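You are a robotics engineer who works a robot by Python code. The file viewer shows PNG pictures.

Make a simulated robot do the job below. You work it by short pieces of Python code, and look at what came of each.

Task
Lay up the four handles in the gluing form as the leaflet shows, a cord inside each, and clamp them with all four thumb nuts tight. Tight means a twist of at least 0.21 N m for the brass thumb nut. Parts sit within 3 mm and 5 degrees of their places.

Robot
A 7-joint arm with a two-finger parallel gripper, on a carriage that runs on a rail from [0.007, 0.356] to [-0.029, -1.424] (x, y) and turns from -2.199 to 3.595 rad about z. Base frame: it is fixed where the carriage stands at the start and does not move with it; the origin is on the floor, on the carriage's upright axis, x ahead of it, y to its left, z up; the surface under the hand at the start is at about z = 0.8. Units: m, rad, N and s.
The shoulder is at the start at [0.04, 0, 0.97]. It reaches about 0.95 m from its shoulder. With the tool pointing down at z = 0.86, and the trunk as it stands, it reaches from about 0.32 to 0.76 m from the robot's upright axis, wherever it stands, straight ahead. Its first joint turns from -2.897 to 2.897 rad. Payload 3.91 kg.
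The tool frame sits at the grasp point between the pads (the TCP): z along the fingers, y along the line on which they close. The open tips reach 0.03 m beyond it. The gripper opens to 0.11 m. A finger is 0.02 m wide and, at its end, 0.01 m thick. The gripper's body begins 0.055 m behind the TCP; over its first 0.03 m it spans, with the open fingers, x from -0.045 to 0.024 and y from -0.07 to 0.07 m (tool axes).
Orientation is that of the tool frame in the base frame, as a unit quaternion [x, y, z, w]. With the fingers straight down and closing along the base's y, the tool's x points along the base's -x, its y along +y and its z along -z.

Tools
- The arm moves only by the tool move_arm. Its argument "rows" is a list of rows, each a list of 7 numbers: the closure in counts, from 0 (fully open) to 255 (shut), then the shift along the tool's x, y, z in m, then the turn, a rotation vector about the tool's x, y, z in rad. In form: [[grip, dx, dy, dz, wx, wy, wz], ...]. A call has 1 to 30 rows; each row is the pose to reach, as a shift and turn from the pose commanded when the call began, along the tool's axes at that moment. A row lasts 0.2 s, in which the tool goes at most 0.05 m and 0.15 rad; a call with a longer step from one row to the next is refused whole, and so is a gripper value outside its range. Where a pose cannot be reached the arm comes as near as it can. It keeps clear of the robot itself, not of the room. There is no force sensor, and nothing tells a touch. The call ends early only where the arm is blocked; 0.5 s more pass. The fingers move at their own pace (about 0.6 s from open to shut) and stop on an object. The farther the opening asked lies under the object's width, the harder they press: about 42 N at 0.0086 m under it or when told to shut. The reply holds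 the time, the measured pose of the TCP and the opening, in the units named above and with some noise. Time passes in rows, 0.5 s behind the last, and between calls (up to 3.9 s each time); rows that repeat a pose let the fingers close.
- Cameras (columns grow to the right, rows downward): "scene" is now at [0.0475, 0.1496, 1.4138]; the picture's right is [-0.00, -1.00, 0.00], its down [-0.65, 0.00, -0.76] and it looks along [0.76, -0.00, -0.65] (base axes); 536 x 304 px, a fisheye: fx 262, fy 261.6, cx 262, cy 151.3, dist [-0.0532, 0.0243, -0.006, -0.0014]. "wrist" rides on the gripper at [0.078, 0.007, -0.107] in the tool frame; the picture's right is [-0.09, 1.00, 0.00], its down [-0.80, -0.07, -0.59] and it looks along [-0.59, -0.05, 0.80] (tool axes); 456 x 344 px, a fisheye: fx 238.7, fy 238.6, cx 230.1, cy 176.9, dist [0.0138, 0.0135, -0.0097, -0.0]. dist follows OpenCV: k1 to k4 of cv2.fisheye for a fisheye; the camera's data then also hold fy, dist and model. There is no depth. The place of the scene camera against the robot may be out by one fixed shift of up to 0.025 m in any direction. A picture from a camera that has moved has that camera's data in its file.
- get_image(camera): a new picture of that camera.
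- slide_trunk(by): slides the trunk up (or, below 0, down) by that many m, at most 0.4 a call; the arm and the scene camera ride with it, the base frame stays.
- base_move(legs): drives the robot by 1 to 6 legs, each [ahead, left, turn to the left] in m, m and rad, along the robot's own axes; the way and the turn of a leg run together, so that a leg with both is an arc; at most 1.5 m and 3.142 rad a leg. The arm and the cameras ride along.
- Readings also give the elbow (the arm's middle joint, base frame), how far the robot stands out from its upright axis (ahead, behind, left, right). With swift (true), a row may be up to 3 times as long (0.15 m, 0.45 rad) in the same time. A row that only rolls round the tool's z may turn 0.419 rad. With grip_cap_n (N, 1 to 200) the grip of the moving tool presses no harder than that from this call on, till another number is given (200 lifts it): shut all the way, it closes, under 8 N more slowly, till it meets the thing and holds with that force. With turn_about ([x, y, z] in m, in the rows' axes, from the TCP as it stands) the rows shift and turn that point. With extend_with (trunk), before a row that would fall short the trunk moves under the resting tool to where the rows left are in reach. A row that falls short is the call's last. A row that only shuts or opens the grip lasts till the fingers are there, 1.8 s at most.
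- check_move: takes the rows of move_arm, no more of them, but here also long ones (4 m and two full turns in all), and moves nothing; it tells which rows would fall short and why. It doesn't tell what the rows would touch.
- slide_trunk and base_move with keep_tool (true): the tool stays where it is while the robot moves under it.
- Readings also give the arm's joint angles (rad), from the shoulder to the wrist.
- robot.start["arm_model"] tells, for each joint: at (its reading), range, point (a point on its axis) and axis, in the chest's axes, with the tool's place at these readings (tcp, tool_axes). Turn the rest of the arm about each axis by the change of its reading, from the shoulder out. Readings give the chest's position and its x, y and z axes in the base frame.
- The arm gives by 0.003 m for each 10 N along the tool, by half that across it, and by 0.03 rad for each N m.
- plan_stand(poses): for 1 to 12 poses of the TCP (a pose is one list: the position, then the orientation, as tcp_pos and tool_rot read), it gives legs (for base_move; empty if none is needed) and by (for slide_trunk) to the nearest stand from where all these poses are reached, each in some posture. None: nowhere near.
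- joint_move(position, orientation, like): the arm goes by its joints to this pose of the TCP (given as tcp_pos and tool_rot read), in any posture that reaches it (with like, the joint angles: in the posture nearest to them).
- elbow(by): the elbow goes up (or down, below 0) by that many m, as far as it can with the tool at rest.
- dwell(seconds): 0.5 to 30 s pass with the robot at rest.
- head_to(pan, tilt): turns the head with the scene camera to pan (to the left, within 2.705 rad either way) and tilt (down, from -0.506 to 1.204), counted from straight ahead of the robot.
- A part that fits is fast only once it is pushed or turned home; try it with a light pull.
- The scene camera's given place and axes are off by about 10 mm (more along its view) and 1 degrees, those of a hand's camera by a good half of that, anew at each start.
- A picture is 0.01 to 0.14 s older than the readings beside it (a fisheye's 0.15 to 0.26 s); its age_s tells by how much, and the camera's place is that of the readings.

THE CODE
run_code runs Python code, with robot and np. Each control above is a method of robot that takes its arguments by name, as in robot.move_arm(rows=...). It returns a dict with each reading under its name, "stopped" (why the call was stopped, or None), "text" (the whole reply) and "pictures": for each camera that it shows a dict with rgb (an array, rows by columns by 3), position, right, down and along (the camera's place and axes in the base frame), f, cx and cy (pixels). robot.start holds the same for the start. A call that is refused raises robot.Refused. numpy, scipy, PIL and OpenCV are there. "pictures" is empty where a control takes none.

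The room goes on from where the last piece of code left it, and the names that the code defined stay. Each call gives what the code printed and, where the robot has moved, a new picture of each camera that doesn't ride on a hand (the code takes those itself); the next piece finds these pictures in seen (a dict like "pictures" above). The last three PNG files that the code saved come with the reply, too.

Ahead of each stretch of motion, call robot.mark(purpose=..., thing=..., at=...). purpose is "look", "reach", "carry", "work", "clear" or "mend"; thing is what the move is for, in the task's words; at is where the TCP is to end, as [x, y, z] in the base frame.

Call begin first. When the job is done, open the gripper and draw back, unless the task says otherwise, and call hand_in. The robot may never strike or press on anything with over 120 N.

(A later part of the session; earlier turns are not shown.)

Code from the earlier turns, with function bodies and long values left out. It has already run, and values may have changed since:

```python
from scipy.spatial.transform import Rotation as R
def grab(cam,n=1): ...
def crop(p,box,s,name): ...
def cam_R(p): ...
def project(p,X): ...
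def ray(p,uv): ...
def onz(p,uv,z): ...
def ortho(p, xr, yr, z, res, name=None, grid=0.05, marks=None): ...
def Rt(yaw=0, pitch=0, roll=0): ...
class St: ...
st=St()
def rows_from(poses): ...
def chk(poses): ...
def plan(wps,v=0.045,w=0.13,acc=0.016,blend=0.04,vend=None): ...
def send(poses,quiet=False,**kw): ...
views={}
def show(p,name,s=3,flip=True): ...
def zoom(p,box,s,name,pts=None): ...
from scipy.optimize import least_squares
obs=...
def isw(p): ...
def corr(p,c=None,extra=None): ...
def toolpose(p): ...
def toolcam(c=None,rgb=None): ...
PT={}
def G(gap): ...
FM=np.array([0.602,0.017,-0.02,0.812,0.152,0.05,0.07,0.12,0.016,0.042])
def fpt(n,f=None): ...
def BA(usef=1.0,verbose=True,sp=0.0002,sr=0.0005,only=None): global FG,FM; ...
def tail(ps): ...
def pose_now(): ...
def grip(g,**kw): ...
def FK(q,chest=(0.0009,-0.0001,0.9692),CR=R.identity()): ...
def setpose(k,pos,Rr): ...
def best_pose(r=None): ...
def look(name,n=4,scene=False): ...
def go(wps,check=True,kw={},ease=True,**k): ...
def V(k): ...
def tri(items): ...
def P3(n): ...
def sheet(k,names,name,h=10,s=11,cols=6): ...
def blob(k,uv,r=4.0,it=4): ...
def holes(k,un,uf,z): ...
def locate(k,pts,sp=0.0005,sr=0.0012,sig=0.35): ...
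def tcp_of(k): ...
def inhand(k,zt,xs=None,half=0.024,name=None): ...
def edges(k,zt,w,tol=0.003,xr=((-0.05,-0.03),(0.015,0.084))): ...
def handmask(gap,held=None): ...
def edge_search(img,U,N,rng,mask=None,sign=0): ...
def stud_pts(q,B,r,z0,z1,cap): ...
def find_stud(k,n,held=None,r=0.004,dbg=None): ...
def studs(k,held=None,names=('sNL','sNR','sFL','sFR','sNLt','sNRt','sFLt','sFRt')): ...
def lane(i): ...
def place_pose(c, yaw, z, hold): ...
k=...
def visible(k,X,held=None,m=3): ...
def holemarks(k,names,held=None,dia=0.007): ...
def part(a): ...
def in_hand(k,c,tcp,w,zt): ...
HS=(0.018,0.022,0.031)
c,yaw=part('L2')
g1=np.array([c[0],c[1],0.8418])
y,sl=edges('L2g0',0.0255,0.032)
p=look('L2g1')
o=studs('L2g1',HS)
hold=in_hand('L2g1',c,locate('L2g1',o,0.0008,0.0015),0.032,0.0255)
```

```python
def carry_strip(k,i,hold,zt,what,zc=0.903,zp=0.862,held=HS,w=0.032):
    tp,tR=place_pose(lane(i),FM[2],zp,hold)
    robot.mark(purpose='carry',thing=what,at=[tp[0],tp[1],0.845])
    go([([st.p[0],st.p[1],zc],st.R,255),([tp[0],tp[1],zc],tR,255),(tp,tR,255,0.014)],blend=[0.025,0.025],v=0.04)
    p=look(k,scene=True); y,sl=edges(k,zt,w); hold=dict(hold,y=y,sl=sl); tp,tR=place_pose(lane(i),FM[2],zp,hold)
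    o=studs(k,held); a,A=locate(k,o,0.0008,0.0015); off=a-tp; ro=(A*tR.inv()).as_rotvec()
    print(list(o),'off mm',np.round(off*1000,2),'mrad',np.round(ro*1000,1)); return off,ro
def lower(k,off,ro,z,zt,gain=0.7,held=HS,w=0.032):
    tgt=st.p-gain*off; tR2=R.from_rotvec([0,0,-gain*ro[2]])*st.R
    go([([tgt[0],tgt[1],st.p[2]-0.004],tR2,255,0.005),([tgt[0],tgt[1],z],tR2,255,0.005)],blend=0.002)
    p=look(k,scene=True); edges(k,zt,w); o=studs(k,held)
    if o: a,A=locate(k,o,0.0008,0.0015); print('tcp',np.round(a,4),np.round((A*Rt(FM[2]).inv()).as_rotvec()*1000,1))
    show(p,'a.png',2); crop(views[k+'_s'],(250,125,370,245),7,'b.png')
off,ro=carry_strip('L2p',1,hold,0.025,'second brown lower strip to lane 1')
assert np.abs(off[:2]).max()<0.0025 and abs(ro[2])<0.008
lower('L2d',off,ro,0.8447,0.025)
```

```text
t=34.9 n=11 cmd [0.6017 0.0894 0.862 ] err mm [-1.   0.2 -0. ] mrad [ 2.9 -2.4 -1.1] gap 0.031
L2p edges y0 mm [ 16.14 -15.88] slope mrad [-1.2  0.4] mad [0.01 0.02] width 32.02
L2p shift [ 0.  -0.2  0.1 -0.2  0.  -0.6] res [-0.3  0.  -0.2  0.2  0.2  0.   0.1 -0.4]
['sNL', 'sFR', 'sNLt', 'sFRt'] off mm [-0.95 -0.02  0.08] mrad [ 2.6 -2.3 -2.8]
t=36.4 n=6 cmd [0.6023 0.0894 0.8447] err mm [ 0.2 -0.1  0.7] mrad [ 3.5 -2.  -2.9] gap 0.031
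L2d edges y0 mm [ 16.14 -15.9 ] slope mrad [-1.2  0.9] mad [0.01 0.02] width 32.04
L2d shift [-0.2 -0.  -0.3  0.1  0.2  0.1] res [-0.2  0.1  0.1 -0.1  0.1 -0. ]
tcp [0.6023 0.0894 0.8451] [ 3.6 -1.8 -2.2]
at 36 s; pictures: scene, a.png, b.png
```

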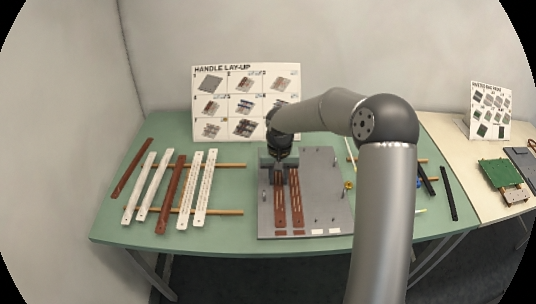

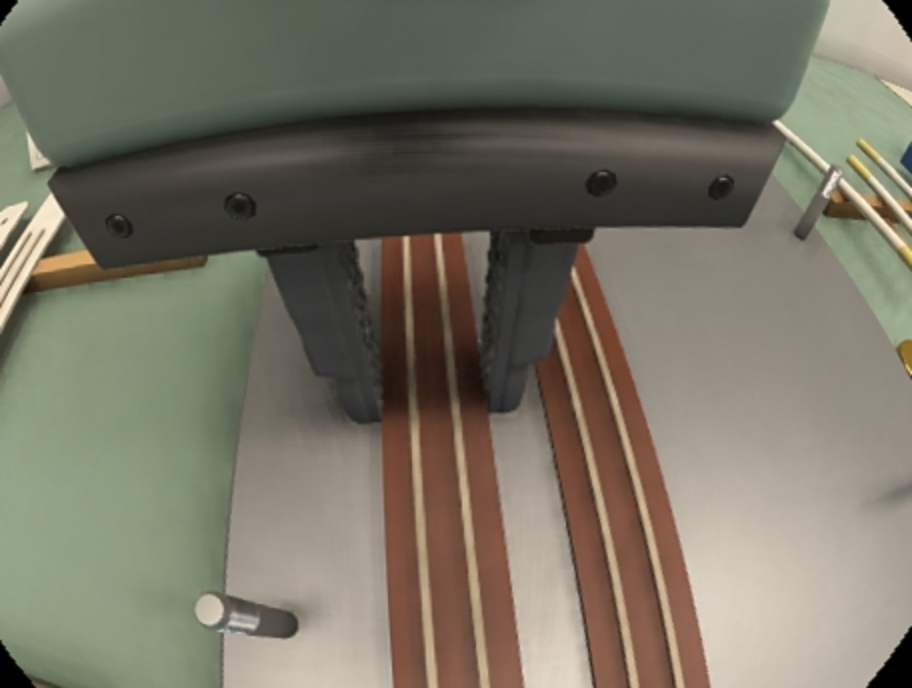

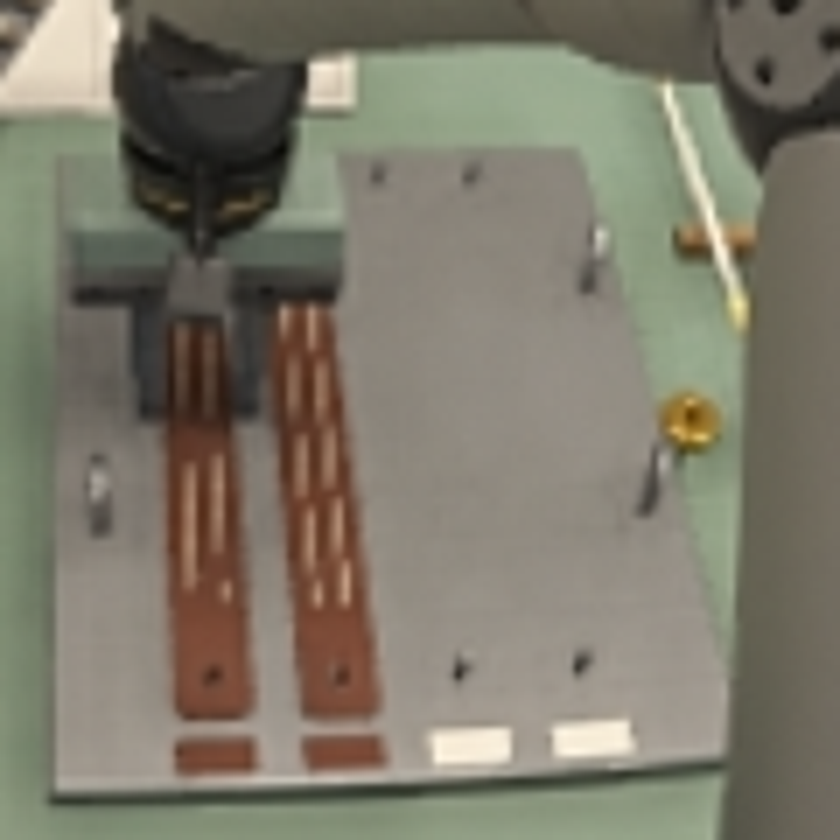

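```python
def release(what,gap=0.040):
    robot.mark(purpose='clear',thing=what,at=[st.p[0],st.p[1],st.p[2]+0.04]); grip(G(gap),quiet=True)
def fetch_strip(a,what,z=0.8418,zt=0.025,gap=0.040,zc=0.89,marks=()):
    c,yaw=part(a); g1=np.array([c[0],c[1],z])
    robot.mark(purpose='reach',thing=what,at=list(g1))
    go([([st.p[0],st.p[1],zc],st.R,st.g),([c[0],c[1],zc],Rt(yaw),G(gap)),([c[0],c[1],z+0.018],Rt(yaw),G(gap),0.02)],blend=0.025)
    p=look(a+'h2'); y,sl=edges(a+'h2',zt+0.018,0.032,xr=((0.015,0.084),))
    assert abs(y)<0.003
    yaw2=yaw-0.7*sl; g1=g1+0.7*Rt(yaw).apply([0,y,0])
    go([(g1,Rt(yaw2),G(gap),0.01)],ease=False); b0=best_pose()
    grip(255,grip_cap_n=20)
    p=look(a+'g1'); show(p,'a.png',2); b1=best_pose(); setpose(a+'g1',(b0[0]+b1[0])/2,b1[1])
    o=studs(a+'g1',HS); o.update(holemarks(a+'g1',marks,HS)); print(o)
    return in_hand(a+'g1',c,locate(a+'g1',o,0.0006,0.0012) if o else tcp_of(a+'g1'),0.032,zt)
release('brown lower strip in lane 1')
hold=fetch_strip('L3','white lower strip',marks=['U1f','U2f','U3f'])
show(views['L3h2'],'b.png',2); crop(grab('scene',4),(250,125,370,245),7,'c.png')
```

```text
t=39.7 n=12 cmd [0.6093 0.3194 0.8598] err mm [ 1.7 -1.5  0.6] mrad [1.5 0.7 2.2] gap 0.0399
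L3h2 edges y0 mm [ 17.7  -14.02] slope mrad [-0.3  1.2] mad [0.02 0.02] width 31.72
t=40.6 n=3 cmd [0.6093 0.3207 0.8418] err mm [ 0.2 -0.4  2.1] mrad [1.6 2.5 2.6] gap 0.0399
t=41.9 n=1 tcp [0.6094, 0.3201, 0.8441] err mm [ 0.1 -0.6  2.3] rot mrad [2.  2.  2.2] gap 0.0309 stop None
{'sFL': (61.0, 226.57)}
L3g1 shift [-0.1  0.2 -0.5  0.4  0.3  0. ] res [ 0.1 -0.1]
L3g1 edges y0 mm [ 16.11 -15.73] slope mrad [-0.7  1.6] mad [0.02 0.02] width 31.84
hold x 0.03 y 0.19 mm, slope 0.5 mrad; tcp [0.6094 0.3203 0.8434]
at 42 s; pictures: scene, a.png, b.png, c.png
```

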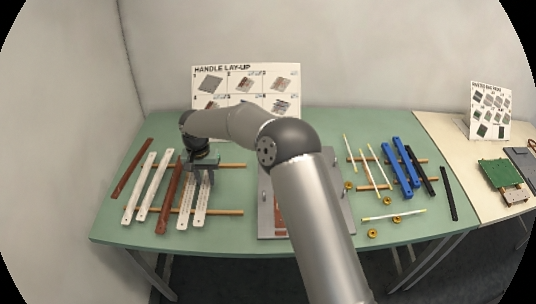

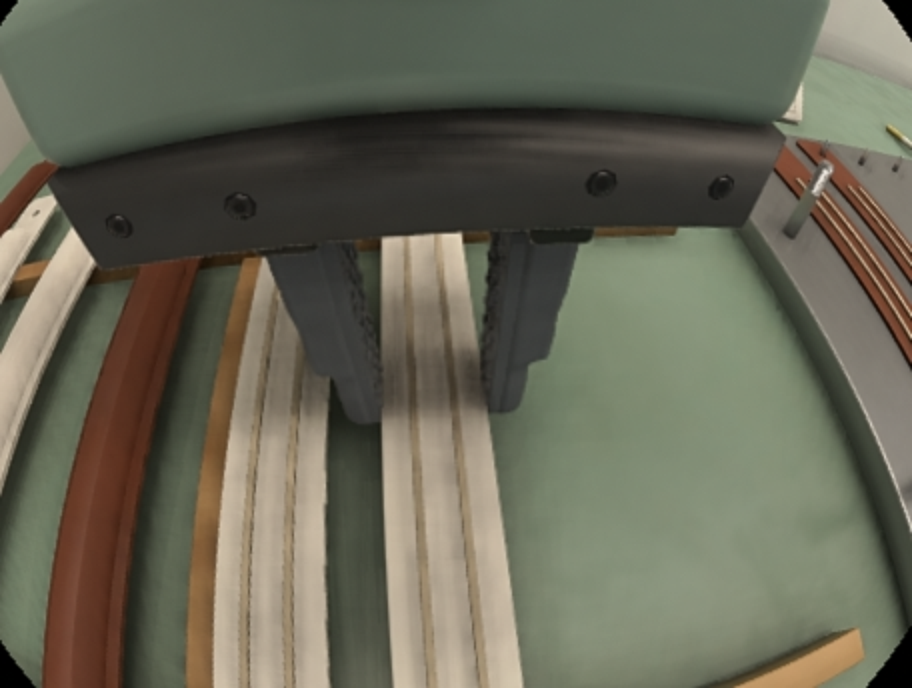

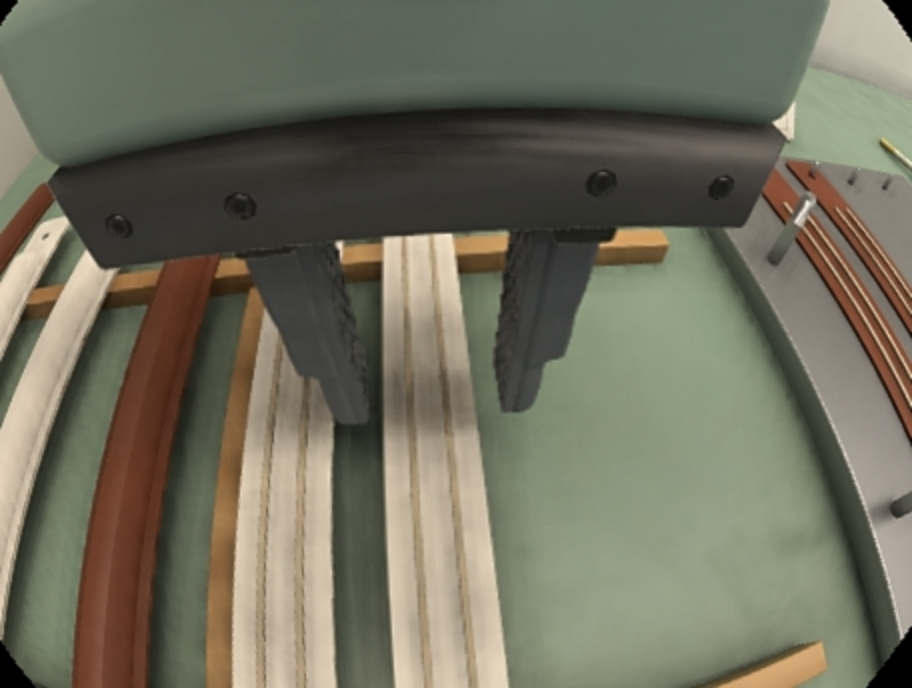

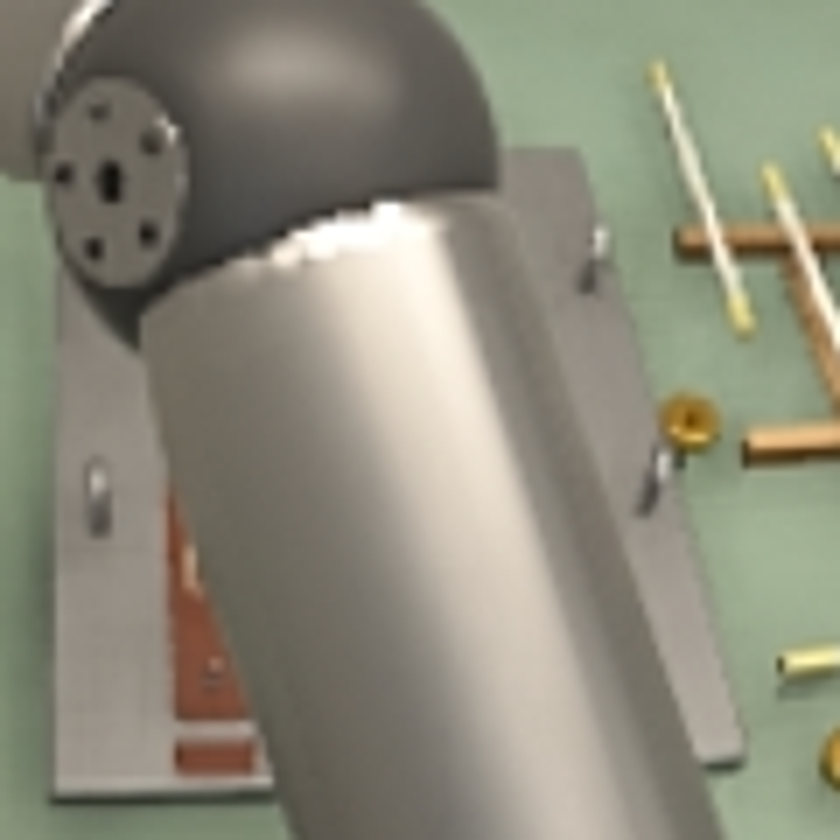

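```python
off,ro=carry_strip('L3p',3,hold,0.0262,'white lower strip to lane 3',zp=0.863)
assert np.abs(off[:2]).max()<0.003 and abs(ro[2])<0.008
lower('L3d',off,ro,0.8447,0.0262)
```

```text
t=45.3 n=16 cmd [ 0.6001 -0.0108  0.863 ] err mm [ 1.8 -1.6  0.8] mrad [-5.4 -1.1 -2.9] gap 0.0312
L3p edges y0 mm [ 16.2  -15.85] slope mrad [0. 2.] mad [0.04 0.01] width 32.05
L3p shift [-0.7  0.3  0.8  0.4  0.  -0.4] res [ 0.   0.  -0.  -0.1  0.1  0.1 -0.  -0. ]
['sNL', 'sNR', 'sFL', 'sNRt'] off mm [ 1.15 -1.31  1.65] mrad [-5.  -1.  -3.8]
t=46.6 n=6 cmd [ 0.5993 -0.0098  0.8447] err mm [-0.3  0.7  0.2] mrad [ 2.  -0.2 -4.8] gap 0.0312
L3d edges y0 mm [ 16.23 -15.85] slope mrad [-0.5  2.1] mad [0.03 0.01] width 32.08
L3d shift [-0.2 -1.4 -0.2 -0.7  0.1  0.4] res [-0.  -0.1 -0.2  0.1  0.1 -0.1]
tcp [ 0.5987 -0.0107  0.8447] [ 1.3 -0.1 -1.2]
at 47 s; pictures: scene, a.png, b.png
```

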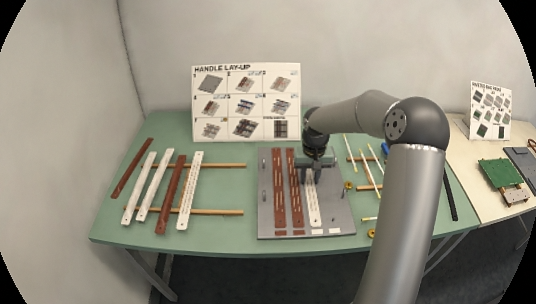

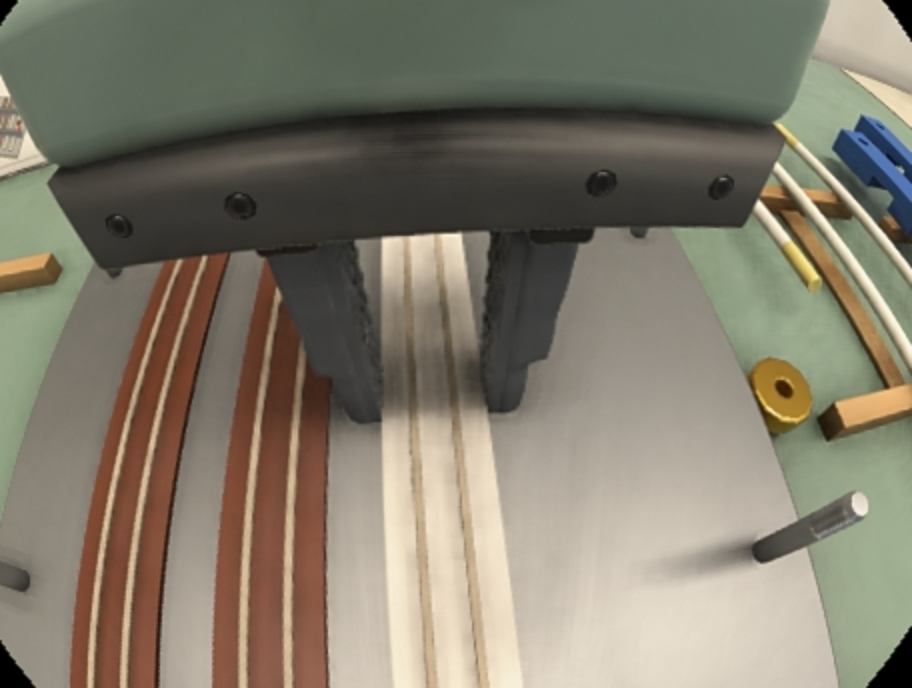

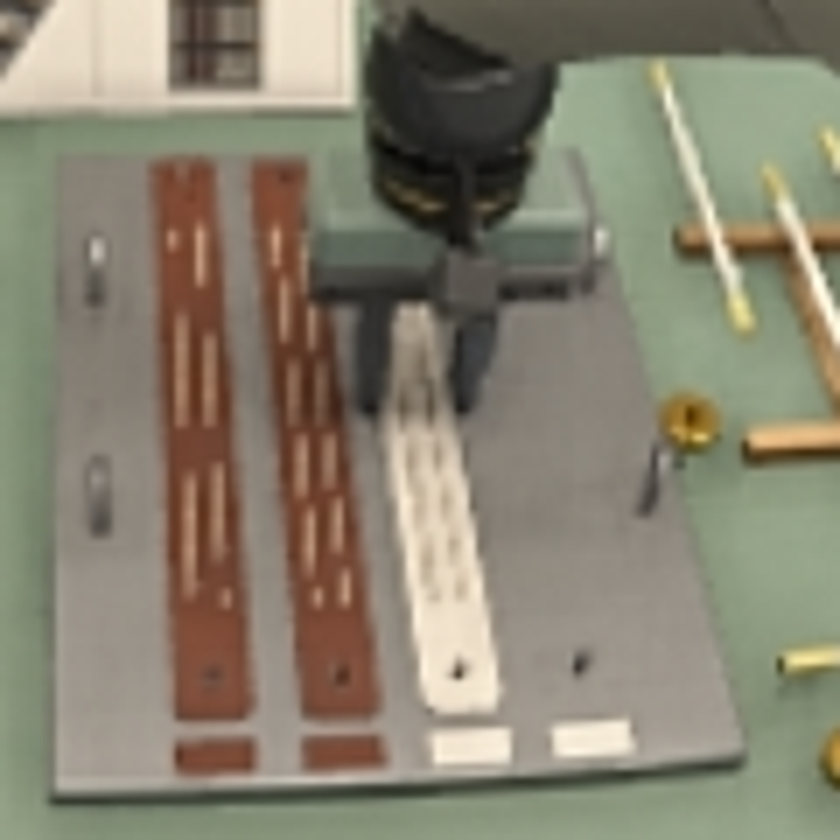

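```python
release('white lower strip in lane 3')
hold=fetch_strip('L4','second white lower strip',z=0.841,gap=0.044,marks=['U1f','U2f','U3f'])
show(views['L4g1'],'c.png',2)
off,ro=carry_strip('L4p',4,hold,0.0255,'second white lower strip to lane 4',zp=0.865)
assert np.abs(off[:2]).max()<0.003 and abs(ro[2])<0.008
lower('L4d',off,ro,0.8447,0.0255,gain=0.3)
```

```text
t=50.3 n=15 cmd [0.5969 0.3699 0.859 ] err mm [0.9 0.1 0.8] mrad [-4.2 -2.8 -3.9] gap 0.0439
L4h2 edges y0 mm [ 17.75 -14.42] slope mrad [-5.4 -6.5] mad [0.03 0.02] width 32.18
t=51.4 n=3 cmd [0.5969 0.371  0.841 ] err mm [ 0.2  0.4 -0.3] mrad [-3.8 -3.2  1.5] gap 0.0439
t=52.6 n=1 tcp [0.5959, 0.3714, 0.8396] err mm [-1.   0.4 -1.4] rot mrad [-4.  -2.   0.2] gap 0.0311 stop None
{'sFL': (34.52, 232.78)}
L4g1 shift [ 0.   0.3 -0.6  0.6  0.2  0.2] res [ 0.2 -0.1]
L4g1 edges y0 mm [ 16.42 -16.22] slope mrad [2.  1.4] mad [0.02 0.01] width 32.64
hold x 0.25 y 0.10 mm, slope 1.7 mrad; tcp [0.5971 0.3717 0.84  ]
t=56.4 n=18 cmd [ 0.5993 -0.0607  0.865 ] err mm [0.2 0.2 0. ] mrad [-4.5 -2.   0.4] gap 0.0312
L4p edges y0 mm [ 16.42 -16.24] slope mrad [2.8 1.4] mad [0.03 0.02] width 32.66
L4p shift [ 0.1 -0.1  1.7  0.3 -0.4  0.2] res [-0.1  0.   0.1  0.1]
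['sNR', 'sFL'] off mm [0.37 0.16 1.69] mrad [-4.2 -2.4  0.2]
t=57.9 n=7 cmd [ 0.5992 -0.0608  0.8447] err mm [ 0.7 -0.6  0.7] mrad [-2.5 -2.2 -0.6] gap 0.0312
L4d edges y0 mm [ 16.43 -16.24] slope mrad [2.  1.9] mad [0.01 0.02] width 32.67
L4d shift [-0.7 -0.2 -0.1 -0.1  0.5 -0.2] res [ 0.2 -0.1 -0.1 -0.  -0.1  0.1]
tcp [ 0.5992 -0.0616  0.8453] [-2.7 -1.7  0.9]
at 58 s; pictures: scene, c.png, a.png, b.png
```

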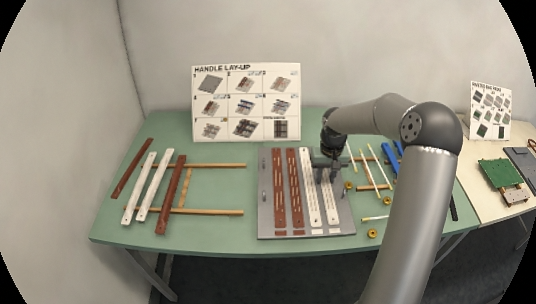

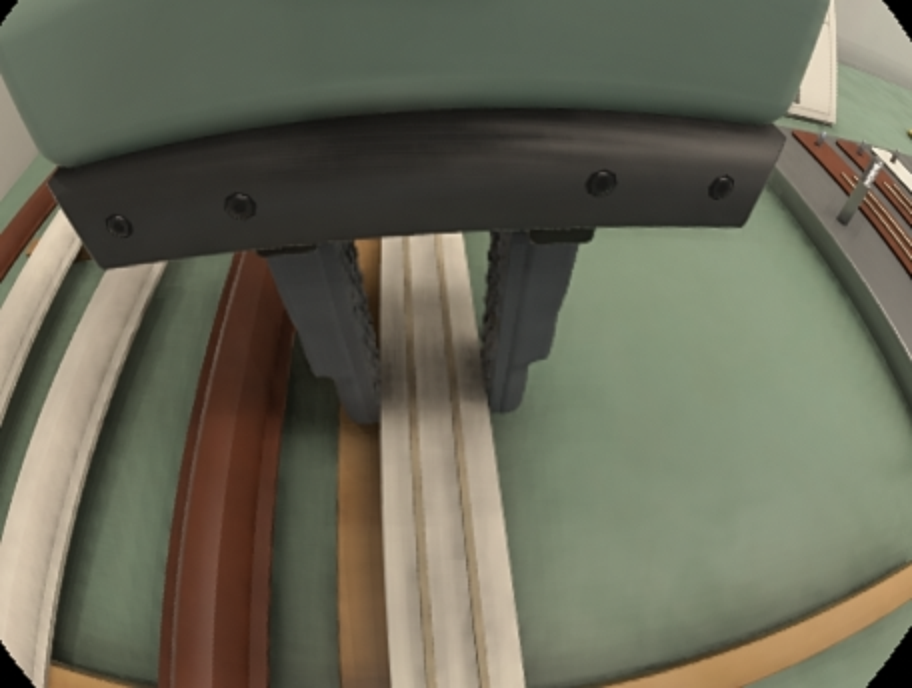

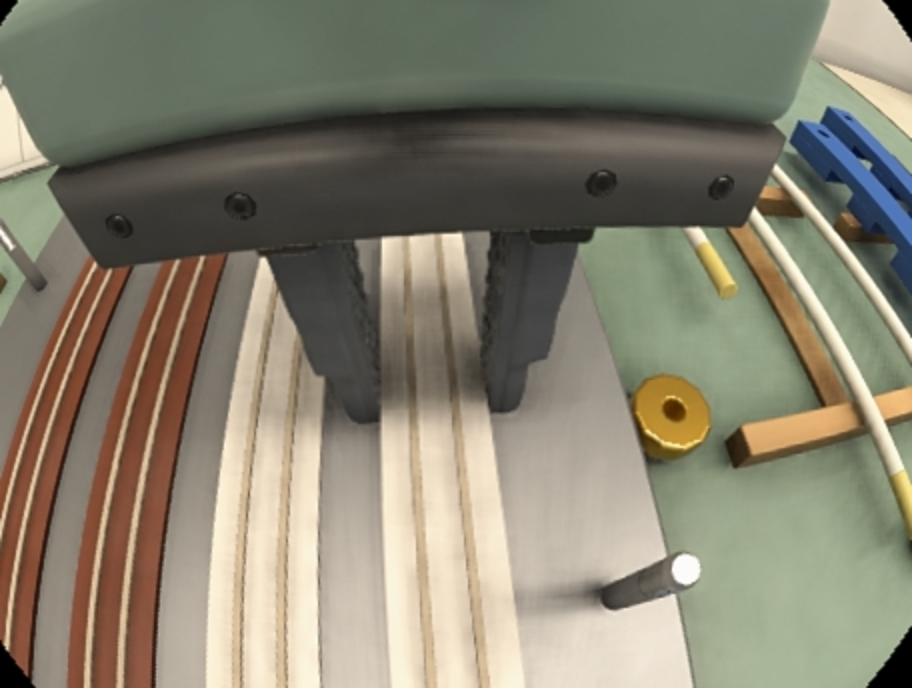

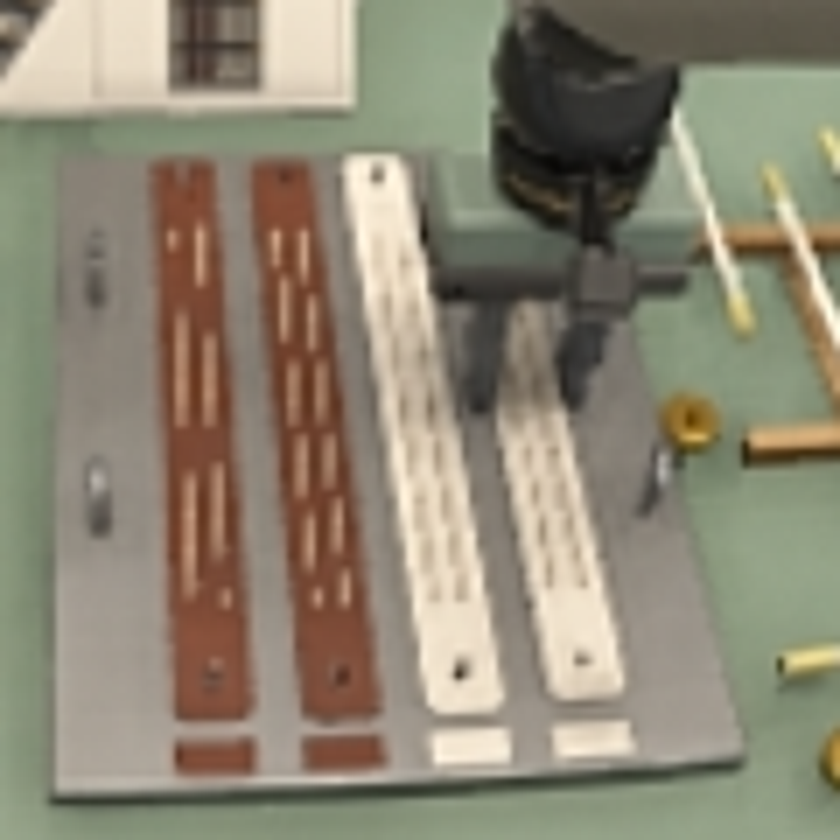

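```python
release('white lower strip in lane 4')
robot.mark(purpose='reach',thing='first cord',at=[0.634,-0.23,0.844])
go([(st.p+[0,0,0.06],st.R,st.g),([0.6,-0.228,0.95],Rt(0.0),G(0.03))],blend=0.035)
p=look('cordh',6,scene=True); show(p,'a.png')
o=studs('cordh'); o.update(holemarks('cordh',['nutA','nutB','b1n','b2n','b1f','b2f'],dia=0.008)); print(o); locate('cordh',o,0.0006,0.0012); obs['cordh']=o
ortho(V('cordh'),(0.47,0.82),(-0.45,0.15),0.8185,0.0004,'b.png',marks=[lane(i)+[s*0.152,-s*0.003,0] for i in(1,2,3,4) for s in(1,-1)])
crop(views['cordh_s'],(250,125,370,245),7,'c.png')
```

```text
t=61.3 n=10 cmd [ 0.6   -0.228  0.95 ] err mm [ 1.1 -0.3  1. ] mrad [3.6 0.  1. ] gap 0.0301
{'sNR': (352.83, 27.79), 'sFR': (338.06, 146.91), 'sNRt': (376.11, 31.63), 'sFRt': (353.74, 167.29), 'nutA': (318.36, 76.59), 'b1n': (107.54, 32.9), 'b2n': (73.65, 83.97)}
cordh shift [ 0.1 -0.2 -0.4 -0.  -0.   0.3] res [ 0.2 -0.1  0.1 -0.  -0.2 -0.3 -1.2  0.   0.2  0.2  0.2  0.1 -0.   0.1]
at 61 s; pictures: scene, a.png, b.png, c.png
```

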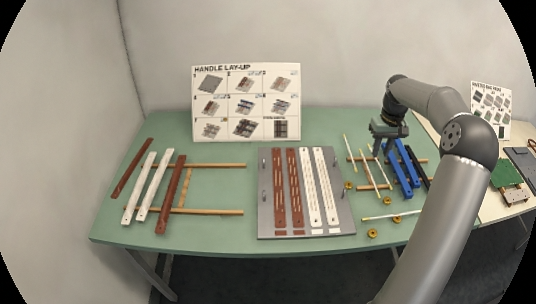

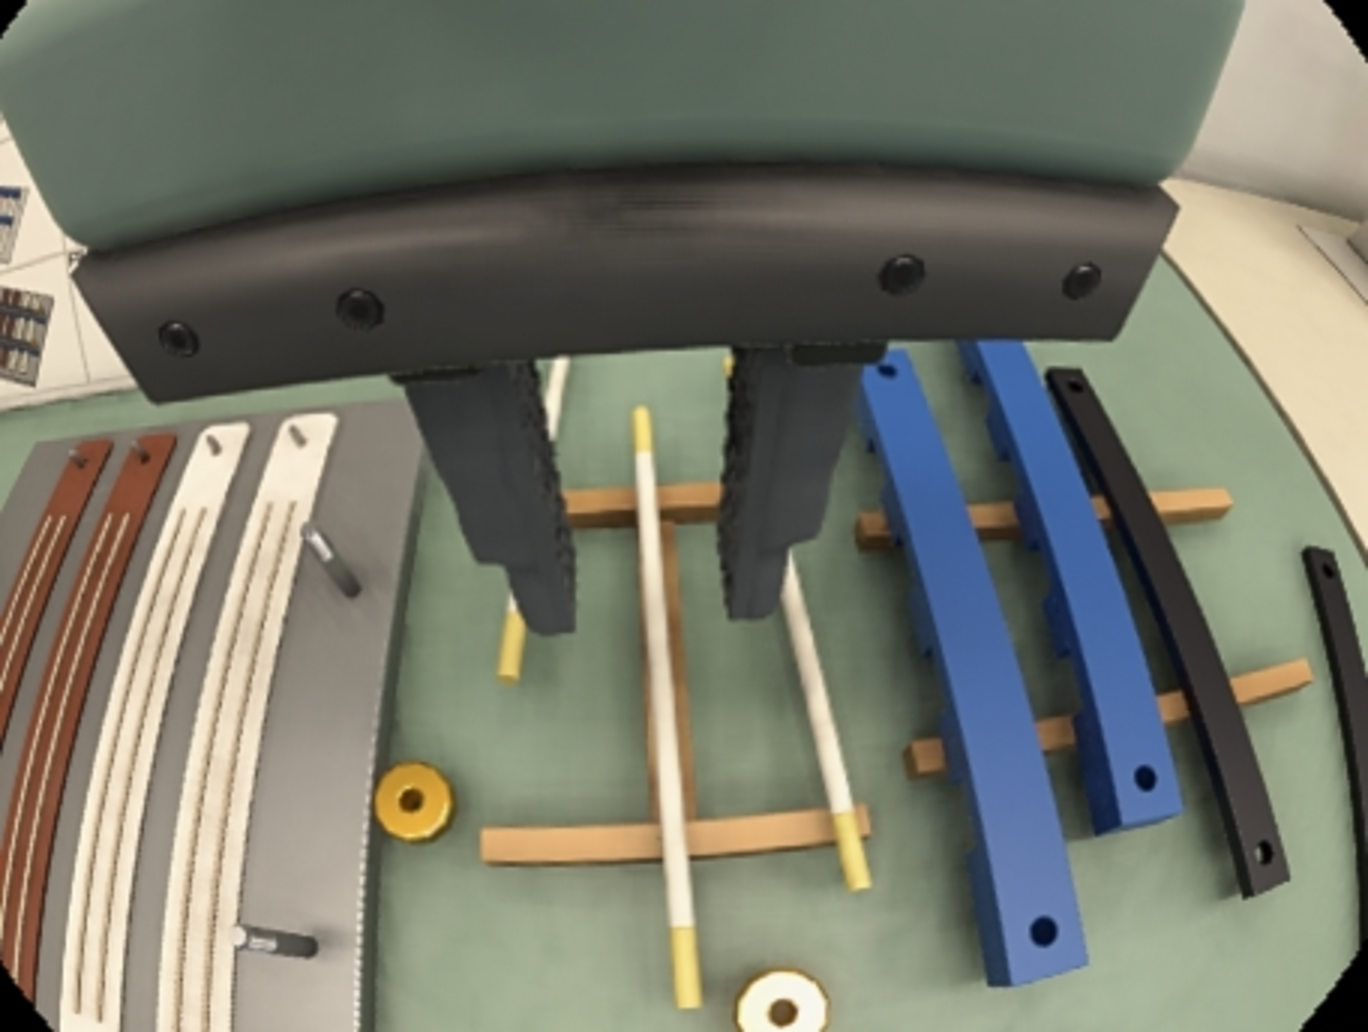

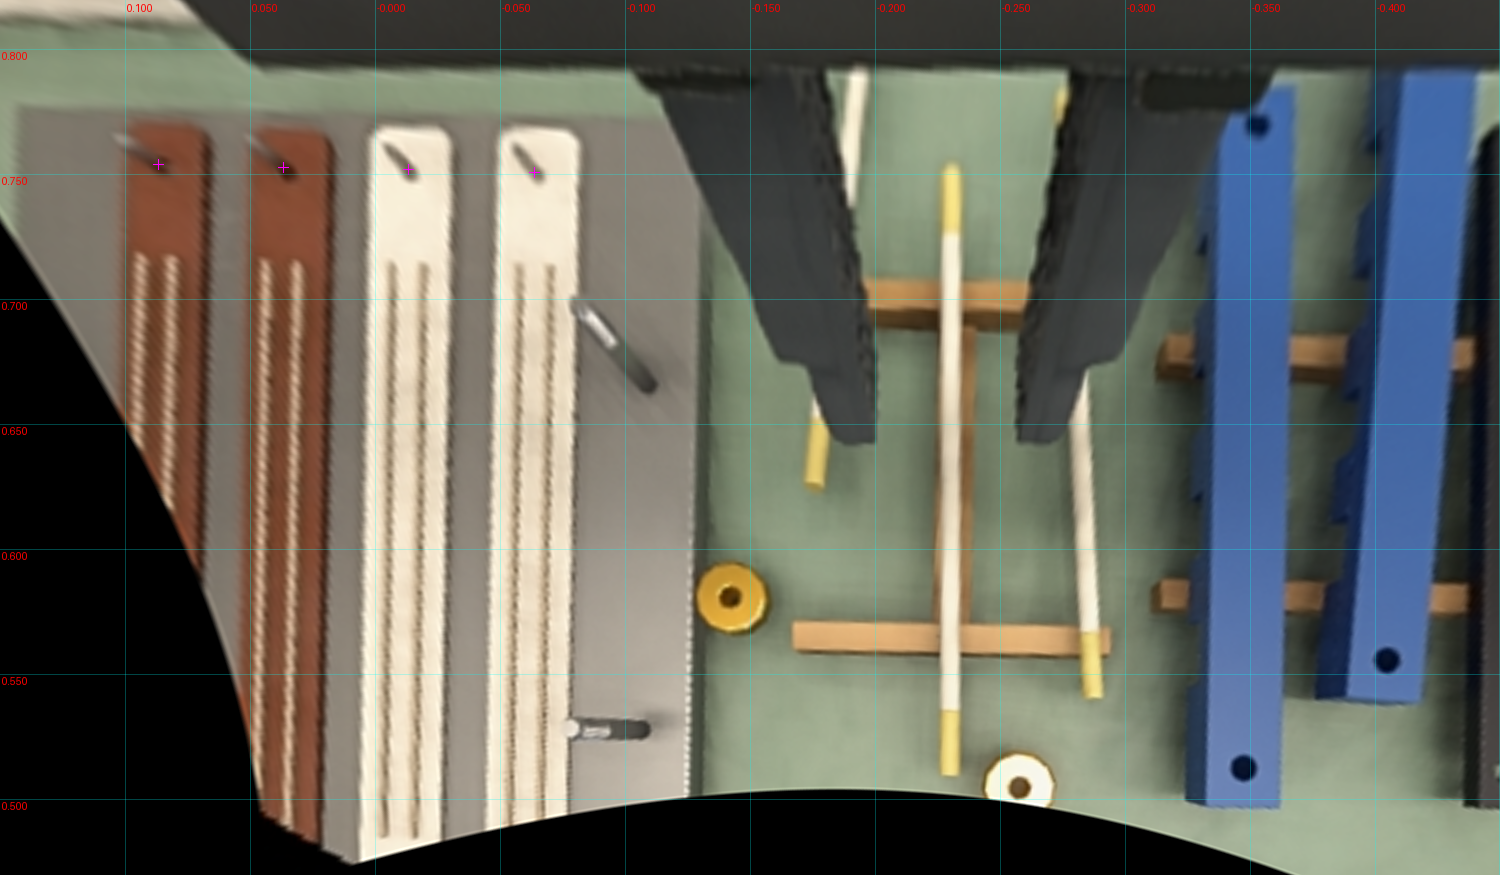

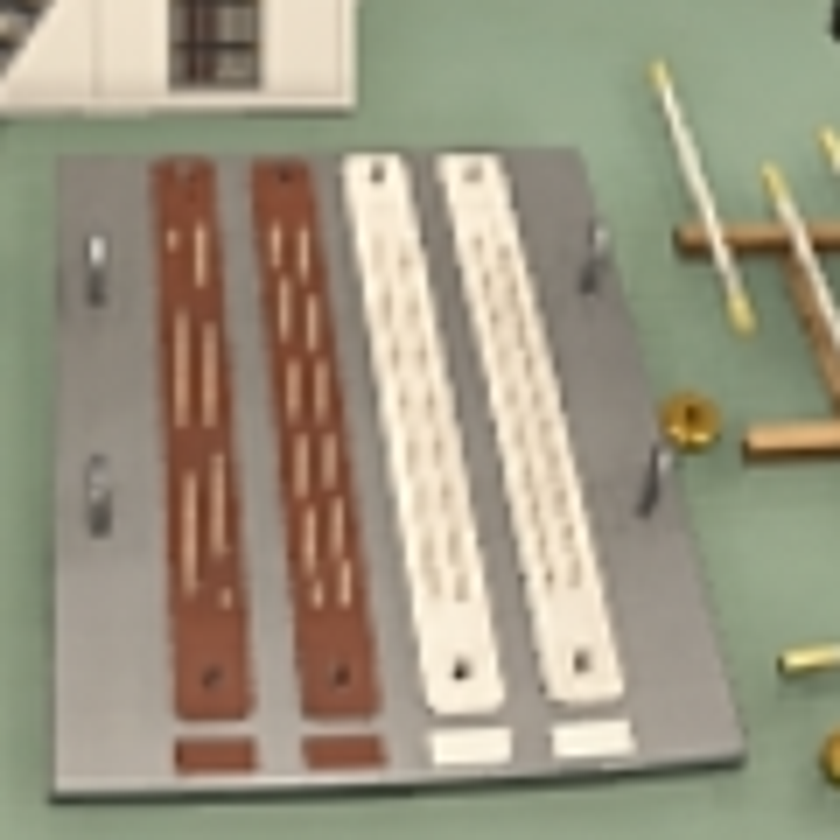

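```python
def cord_axis(c): return np.array([np.cos(c[3])*np.cos(c[4]),np.sin(c[3])*np.cos(c[4]),np.sin(c[4])])
def cord_sil(q,c,ss,sg):
    u=cord_axis(c); A=c[:3]+ss[:,None]*u; v=q['position']-A; v=v-(v@u)[:,None]*u; v/=np.linalg.norm(v,axis=1)[:,None]
    return A+c[5]*sg*np.cross(u,v) if sg else A+c[5]*v
def fit_cord(c0,ks,hb=0.095,zprior=None):
    c=np.r_[c0,0.0038,hb]; ss=np.linspace(-0.115,0.115,24)
    for rng in(4,2.5,1.5):
        D=[]
        for k in ks:
            q=V(k); img=q['rgb'].astype(np.float32); mask=handmask(q['gap'],HS if k[0]=='L' and k[-1] in'pd' else None)
            for sg in(1,-1):
                U=project(q,cord_sil(q,c,ss,sg)); T=project(q,cord_sil(q,c,ss+0.001,sg))-U; N=np.c_[-T[:,1],T[:,0]]; N/=np.linalg.norm(N,axis=1)[:,None]
                N*=np.sign(((U-project(q,cord_sil(q,c,ss,0)))*N).sum(1))[:,None]
                t,s_,ok=edge_search(img,U,N,rng,mask,-1); ok&=s_>12
                if ok.any(): D.append((q,ss[ok],sg,U[ok]+t[ok,None]*N[ok],N[ok],1.0))
            yb=np.repeat((img[...,2]-img[...,1])[...,None],3,2)
            for e in(1,-1):
                s1=np.array([e*c[6]]); U=project(q,cord_sil(q,c,s1,0)); N=project(q,cord_sil(q,c,s1*1.01,0))-U; N/=np.linalg.norm(N)
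                t,s_,ok=edge_search(yb,U,N,rng*1.5,mask,-1)
                if ok[0] and s_[0]>15: D.append((q,e,0,U+t[:,None]*N,N,3.0))
        def f(x):
            out=[w*((project(q,cord_sil(q,x,s if sg else np.array([s*x[6]]),sg))-U)*N).sum(1)/0.4 for q,s,sg,U,N,w in D]
            out.append([(x[6]-hb)/0.0005])
            if zprior: out.append([(x[2]-zprior)/0.0001,x[4]/0.001])
            return np.concatenate(out)
        s=least_squares(f,c,loss='cauchy',x_scale=0.001); c=s.x
    print('cord',np.round(c,4),'n',len(s.fun),'marks',sum(d[2]==0 for d in D),'mad px %.2f'%(np.median(np.abs(s.fun))*0.4)); return c
CD={}
CD[1]=fit_cord([0.6305,-0.23,0.818,0,0],['cordh','L1h','L4d','L3d','L1p'])
CD[2]=fit_cord([0.744,-0.188,0.8145,-0.09,-0.1],['c1h2','c1g','cordh','c1over','L1p'])
CD[3]=fit_cord([0.66,-0.28,0.818,0.066,0],['c1h2','c1g','cordh','c1over','w0','form1'])
CD[4]=fit_cord([0.4385,-0.265,0.819,-1.565,0],['w0','form1','L1h'])
for i in CD: print(i,CD[i][:3]+0.12*cord_axis(CD[i]),CD[i][:3]-0.12*cord_axis(CD[i]))
# where the placed strips' grooves are
def groove(k,i,z=0.8195,xr=(-0.1,0.1)):
    q=V(k); u=np.array([np.cos(FM[2]),np.sin(FM[2]),0]); v=np.array([-u[1],u[0],0]); c=lane(i).copy(); c[2]=z
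    ss=np.linspace(*xr,21); img=q['rgb'].astype(np.float32); mask=handmask(q['gap']); out=[]
    for sg in(1,-1):
        P=c+ss[:,None]*u+sg*0.016*v; U=project(q,P); N=(project(q,P+0.001*sg*v)-U); sc=np.linalg.norm(N,axis=1); N/=sc[:,None]
        t,s_,ok=edge_search(img,U,N,2.5,mask); out.append(np.polyfit(ss[ok],sg*t[ok]/sc[ok],1) if ok.sum()>5 else [np.nan]*2)
    return np.round(np.array(out),2).tolist()
for k,i in(('L3d',1),('L3d',2),('L4d',2),('L4d',3),('cordh',4),('cordh',3)): print(k,i,groove(k,i,0.8178))
```

```text
cord [ 0.63   -0.2302  0.8196 -0.0028 -0.001   0.0031  0.0941] n 160 marks 5 mad px 0.26
cord [ 0.7417 -0.1868  0.8171 -0.0793 -0.0901  0.0032  0.095 ] n 95 marks 4 mad px 0.14
cord [ 0.6606 -0.2812  0.8197  0.0464 -0.0018  0.0033  0.094 ] n 172 marks 6 mad px 0.24
cord [ 0.4393 -0.2645  0.8198 -1.5575 -0.0011  0.0036  0.0946] n 143 marks 5 mad px 0.12
1 [ 0.75004533 -0.23057515  0.81947961] [ 0.5100464  -0.22989753  0.81971256]
2 [ 0.86083091 -0.19624209  0.80627941] [ 0.62255543 -0.1773085   0.82787377]
3 [ 0.78044386 -0.27559184  0.81945759] [ 0.54070213 -0.28671439  0.81989753]
4 [ 0.44090066 -0.38448027  0.81971023] [ 0.43770942 -0.14450164  0.81997285]
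L3d 1 [[-2.4, -0.21], [-3.29, -1.9]]
L3d 2 [[-0.15, -0.8], [nan, nan]]
L4d 2 [[-0.57, -0.08], [-0.37, -1.63]]
L4d 3 [[4.37, 0.38], [2.59, 0.16]]
cordh 4 [[1.88, -1.1], [2.26, -0.86]]
cordh 3 [[7.22, -0.32], [3.21, -0.67]]
at 61 s; pictures: none, as the robot has not moved
```

```python
def held_cord(k,zt=0.0275):
    y,sl=edges(k,zt,0.007,tol=0.0025,xr=((0.018,0.084),)); return y,sl
def cord_over(k,i,hold,zc=0.903,zp=0.860,pitch=0.0,via=None):
    tp,tR=place_pose(lane(i),FM[2],zp,hold); tR=Rt(FM[2]+hold['sl'],pitch)
    robot.mark(purpose='carry',thing='cord to lane %d'%i,at=[tp[0],tp[1],0.851])
    go([([st.p[0],st.p[1],zc],st.R,255)]+(via or [])+[([tp[0],tp[1],zc],tR,255),(tp,tR,255,0.014)],blend=0.025,v=0.04)
    p=look(k); o=studs(k,(0.005,0.022,0.033)); a,A=locate(k,o,0.0008,0.0015); off=a-tp; ro=(A*tR.inv()).as_rotvec()
    print(list(o),'off mm',np.round(off*1000,2),'mrad',np.round(ro*1000,1)); held_cord(k)
    y,sl=edges(k,a[2]-0.8178,0.032,xr=((0.02,0.084),)); show(p,'a.png',2); return off,ro,y,sl
c=CD[1]; g1=np.array([c[0],c[1],0.8455]); yaw=c[3]
go([(g1+[0,0,0.04],Rt(yaw),G(0.022)),(g1,Rt(yaw),G(0.022),0.012)],blend=0.025)
grip(255,grip_cap_n=15)
p=look('C1g'); y,sl=held_cord('C1g'); o=studs('C1g'); o.update(holemarks('C1g',['nutA','b2n','b1f'],dia=0.008)); a,A=locate('C1g',o,0.0006,0.0012)
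hold=dict(x=A.inv().apply(c[:3]-a)[0],y=0.0002,sl=0.0); print(hold,a)
off,ro,y,sl=cord_over('C1p',1,hold)
```

```text
t=63.0 n=8 cmd [ 0.63   -0.2302  0.8455] err mm [ 0.6 -1.7  1.5] mrad [-4.8  2.9  2.4] gap 0.0217
t=64.4 n=1 tcp [0.6297, -0.2316, 0.8464] err mm [-0.3 -1.4  0.9] rot mrad [-4.   4.   2.8] gap 0.0071 stop None
C1g edges y0 mm [ 3.64 -3.54] slope mrad [ 0.9 -0.7] mad [0.06 0.05] width 7.18
C1g shift [ 0.1 -0.1 -0.5 -0.3  0.1  0. ] res [-0.  -0.2 -0.1  0.1]
{'x': np.float64(0.0004588501956957456), 'y': 0.0002, 'sl': 0.0} [ 0.63058471 -0.23200918  0.84655967]
t=67.9 n=16 cmd [0.6025 0.0893 0.86  ] err mm [ 0.6  0.3 -0.5] mrad [ 0.8 -0.9  1.4] gap 0.0071
C1p shift [-0.6  0.6  0.1  0.2  0.6 -0.8] res [-0.2 -0.  -0.1 -0.2  0.2  0.1]
['sNL', 'sFR', 'sNLt'] off mm [-0.09  0.79 -0.37] mrad [ 1.  -0.4  0.6]
C1p edges y0 mm [ 3.56 -3.67] slope mrad [ 0.4 -0.7] mad [0.05 0.02] width 7.23
C1p edges y0 mm [ 15.74 -16.45] slope mrad [-0.7  3.8] mad [0.04 0.02] width 32.18
at 68 s; pictures: scene, a.png
```

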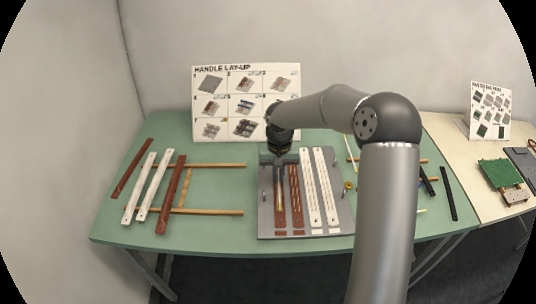

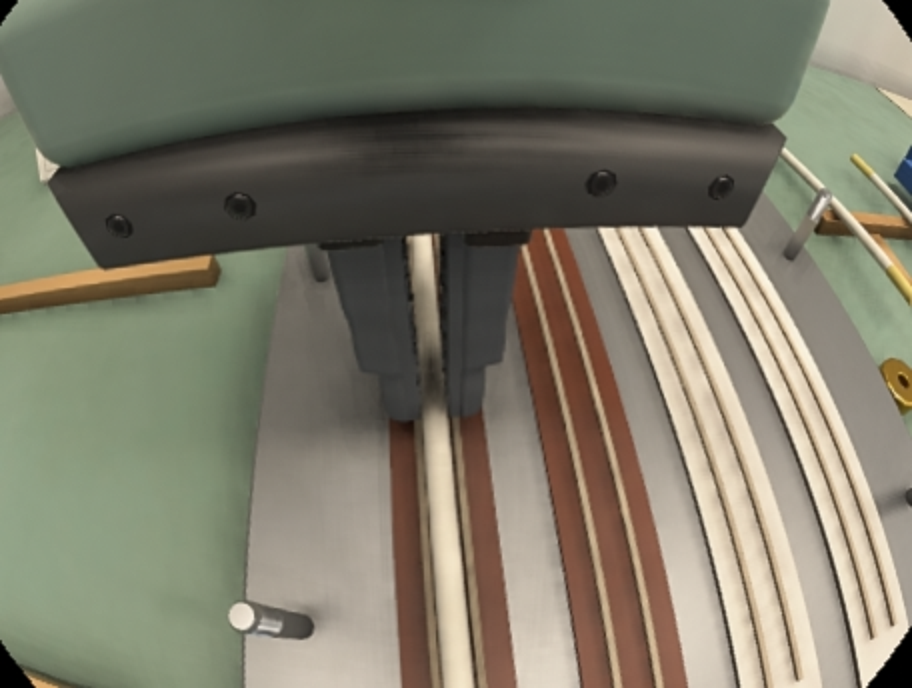

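```python
def cord_down(k,off,y,sl,z=0.8505):
    tgt=st.p+st.R.apply([0,0.5*y,0])-0.3*np.array([off[0],0,0]); tgt[2]=z
    go([(tgt,R.from_rotvec([0,0,-0.5*sl])*st.R,255,0.006)],ease=False)
    robot.mark(purpose='clear',thing='cord in its groove',at=[st.p[0],st.p[1],0.89]); grip(G(0.018),quiet=True)
    p=look(k); show(p,'b.png',2)
def fetch_cord(k,c,z,along=0.0,pitch=0.0,gap=0.022,zc=0.89,marks=(),via=None,yaw=None):
    u=cord_axis(c); yaw=c[3] if yaw is None else yaw; tR=Rt(yaw,pitch); g1=c[:3]+along*u; g1[2]=z+along*u[2]; g1=g1+tR.apply([0,0,-0.0275])
    robot.mark(purpose='reach',thing='cord',at=list(g1))
    up=g1+tR.apply([0,0,-(zc-g1[2])])
    go([([st.p[0],st.p[1],zc],st.R,st.g)]+(via or [])+[(up,tR,G(gap)),(g1,tR,G(gap),0.014)],blend=0.025)
    b0=best_pose(); grip(255,grip_cap_n=15,quiet=True)
    p=look(k); b1=best_pose(); setpose(k,(b0[0]+b1[0])/2,b1[1]); show(p,'c.png',2)
    y,sl=held_cord(k); o=studs(k); o.update(holemarks(k,marks,dia=0.008)); a,A=locate(k,o,0.0006,0.0012) if o else tcp_of(k)
    hold=dict(x=A.inv().apply(c[:3]-a)[0],y=0.0,sl=0.0); print(hold,a,'gap',st.last['finger_gap'],list(o)); return hold
cord_down('C1r',off,y,sl)
hold=fetch_cord('C3g',CD[3],0.8178,marks=['nutA','b1f','b2f'])
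assert 0.005<st.last['finger_gap']<0.009
off,ro,y,sl=cord_over('C3p',2,hold)
```

```text
t=68.8 n=2 cmd [0.6025 0.0891 0.8505] err mm [-0.7  0.6  0.7] mrad [ 1.4 -0.9  1.8] gap 0.0071
t=72.6 n=16 cmd [ 0.6606 -0.2812  0.8453] err mm [-0.   0.1  0.8] mrad [0.2 3.2 2.3] gap 0.0243
C3g edges y0 mm [ 3.68 -3.62] slope mrad [1.5 0.6] mad [0.04 0.03] width 7.30
C3g shift [-0.1 -0.7 -0.4 -0.4 -0.   0. ] res [ 0.   0.1 -0.2 -0.1]
{'x': np.float64(-0.0002270486909186119), 'y': 0.0, 'sl': 0.0} [ 0.66045835 -0.28179339  0.84574292] gap 0.0069 ['sFR', 'nutA']
t=77.7 n=16 cmd [0.6008 0.0395 0.86  ] err mm [ 0.2 -0.6  1.6] mrad [-0.1 -1.5  3.5] gap 0.0069
C3p shift [-0.1 -0.8 -0.7 -0.6  0.7 -0.3] res [ 0.   0.1 -0.1  0.  -0.1 -0.2  0.  -0.1]
['sNL', 'sNR', 'sFL', 'sFR'] off mm [ 0.07 -1.47  0.89] mrad [-0.6 -0.8  3.2]
C3p edges y0 mm [ 3.88 -3.58] slope mrad [-0.4 -0.6] mad [0.03 0.04] width 7.46
C3p edges y0 mm [ 17.35 -14.66] slope mrad [3.2 4.2] mad [0.02 0.02] width 32.02
at 78 s; pictures: scene, b.png, c.png, a.png
```

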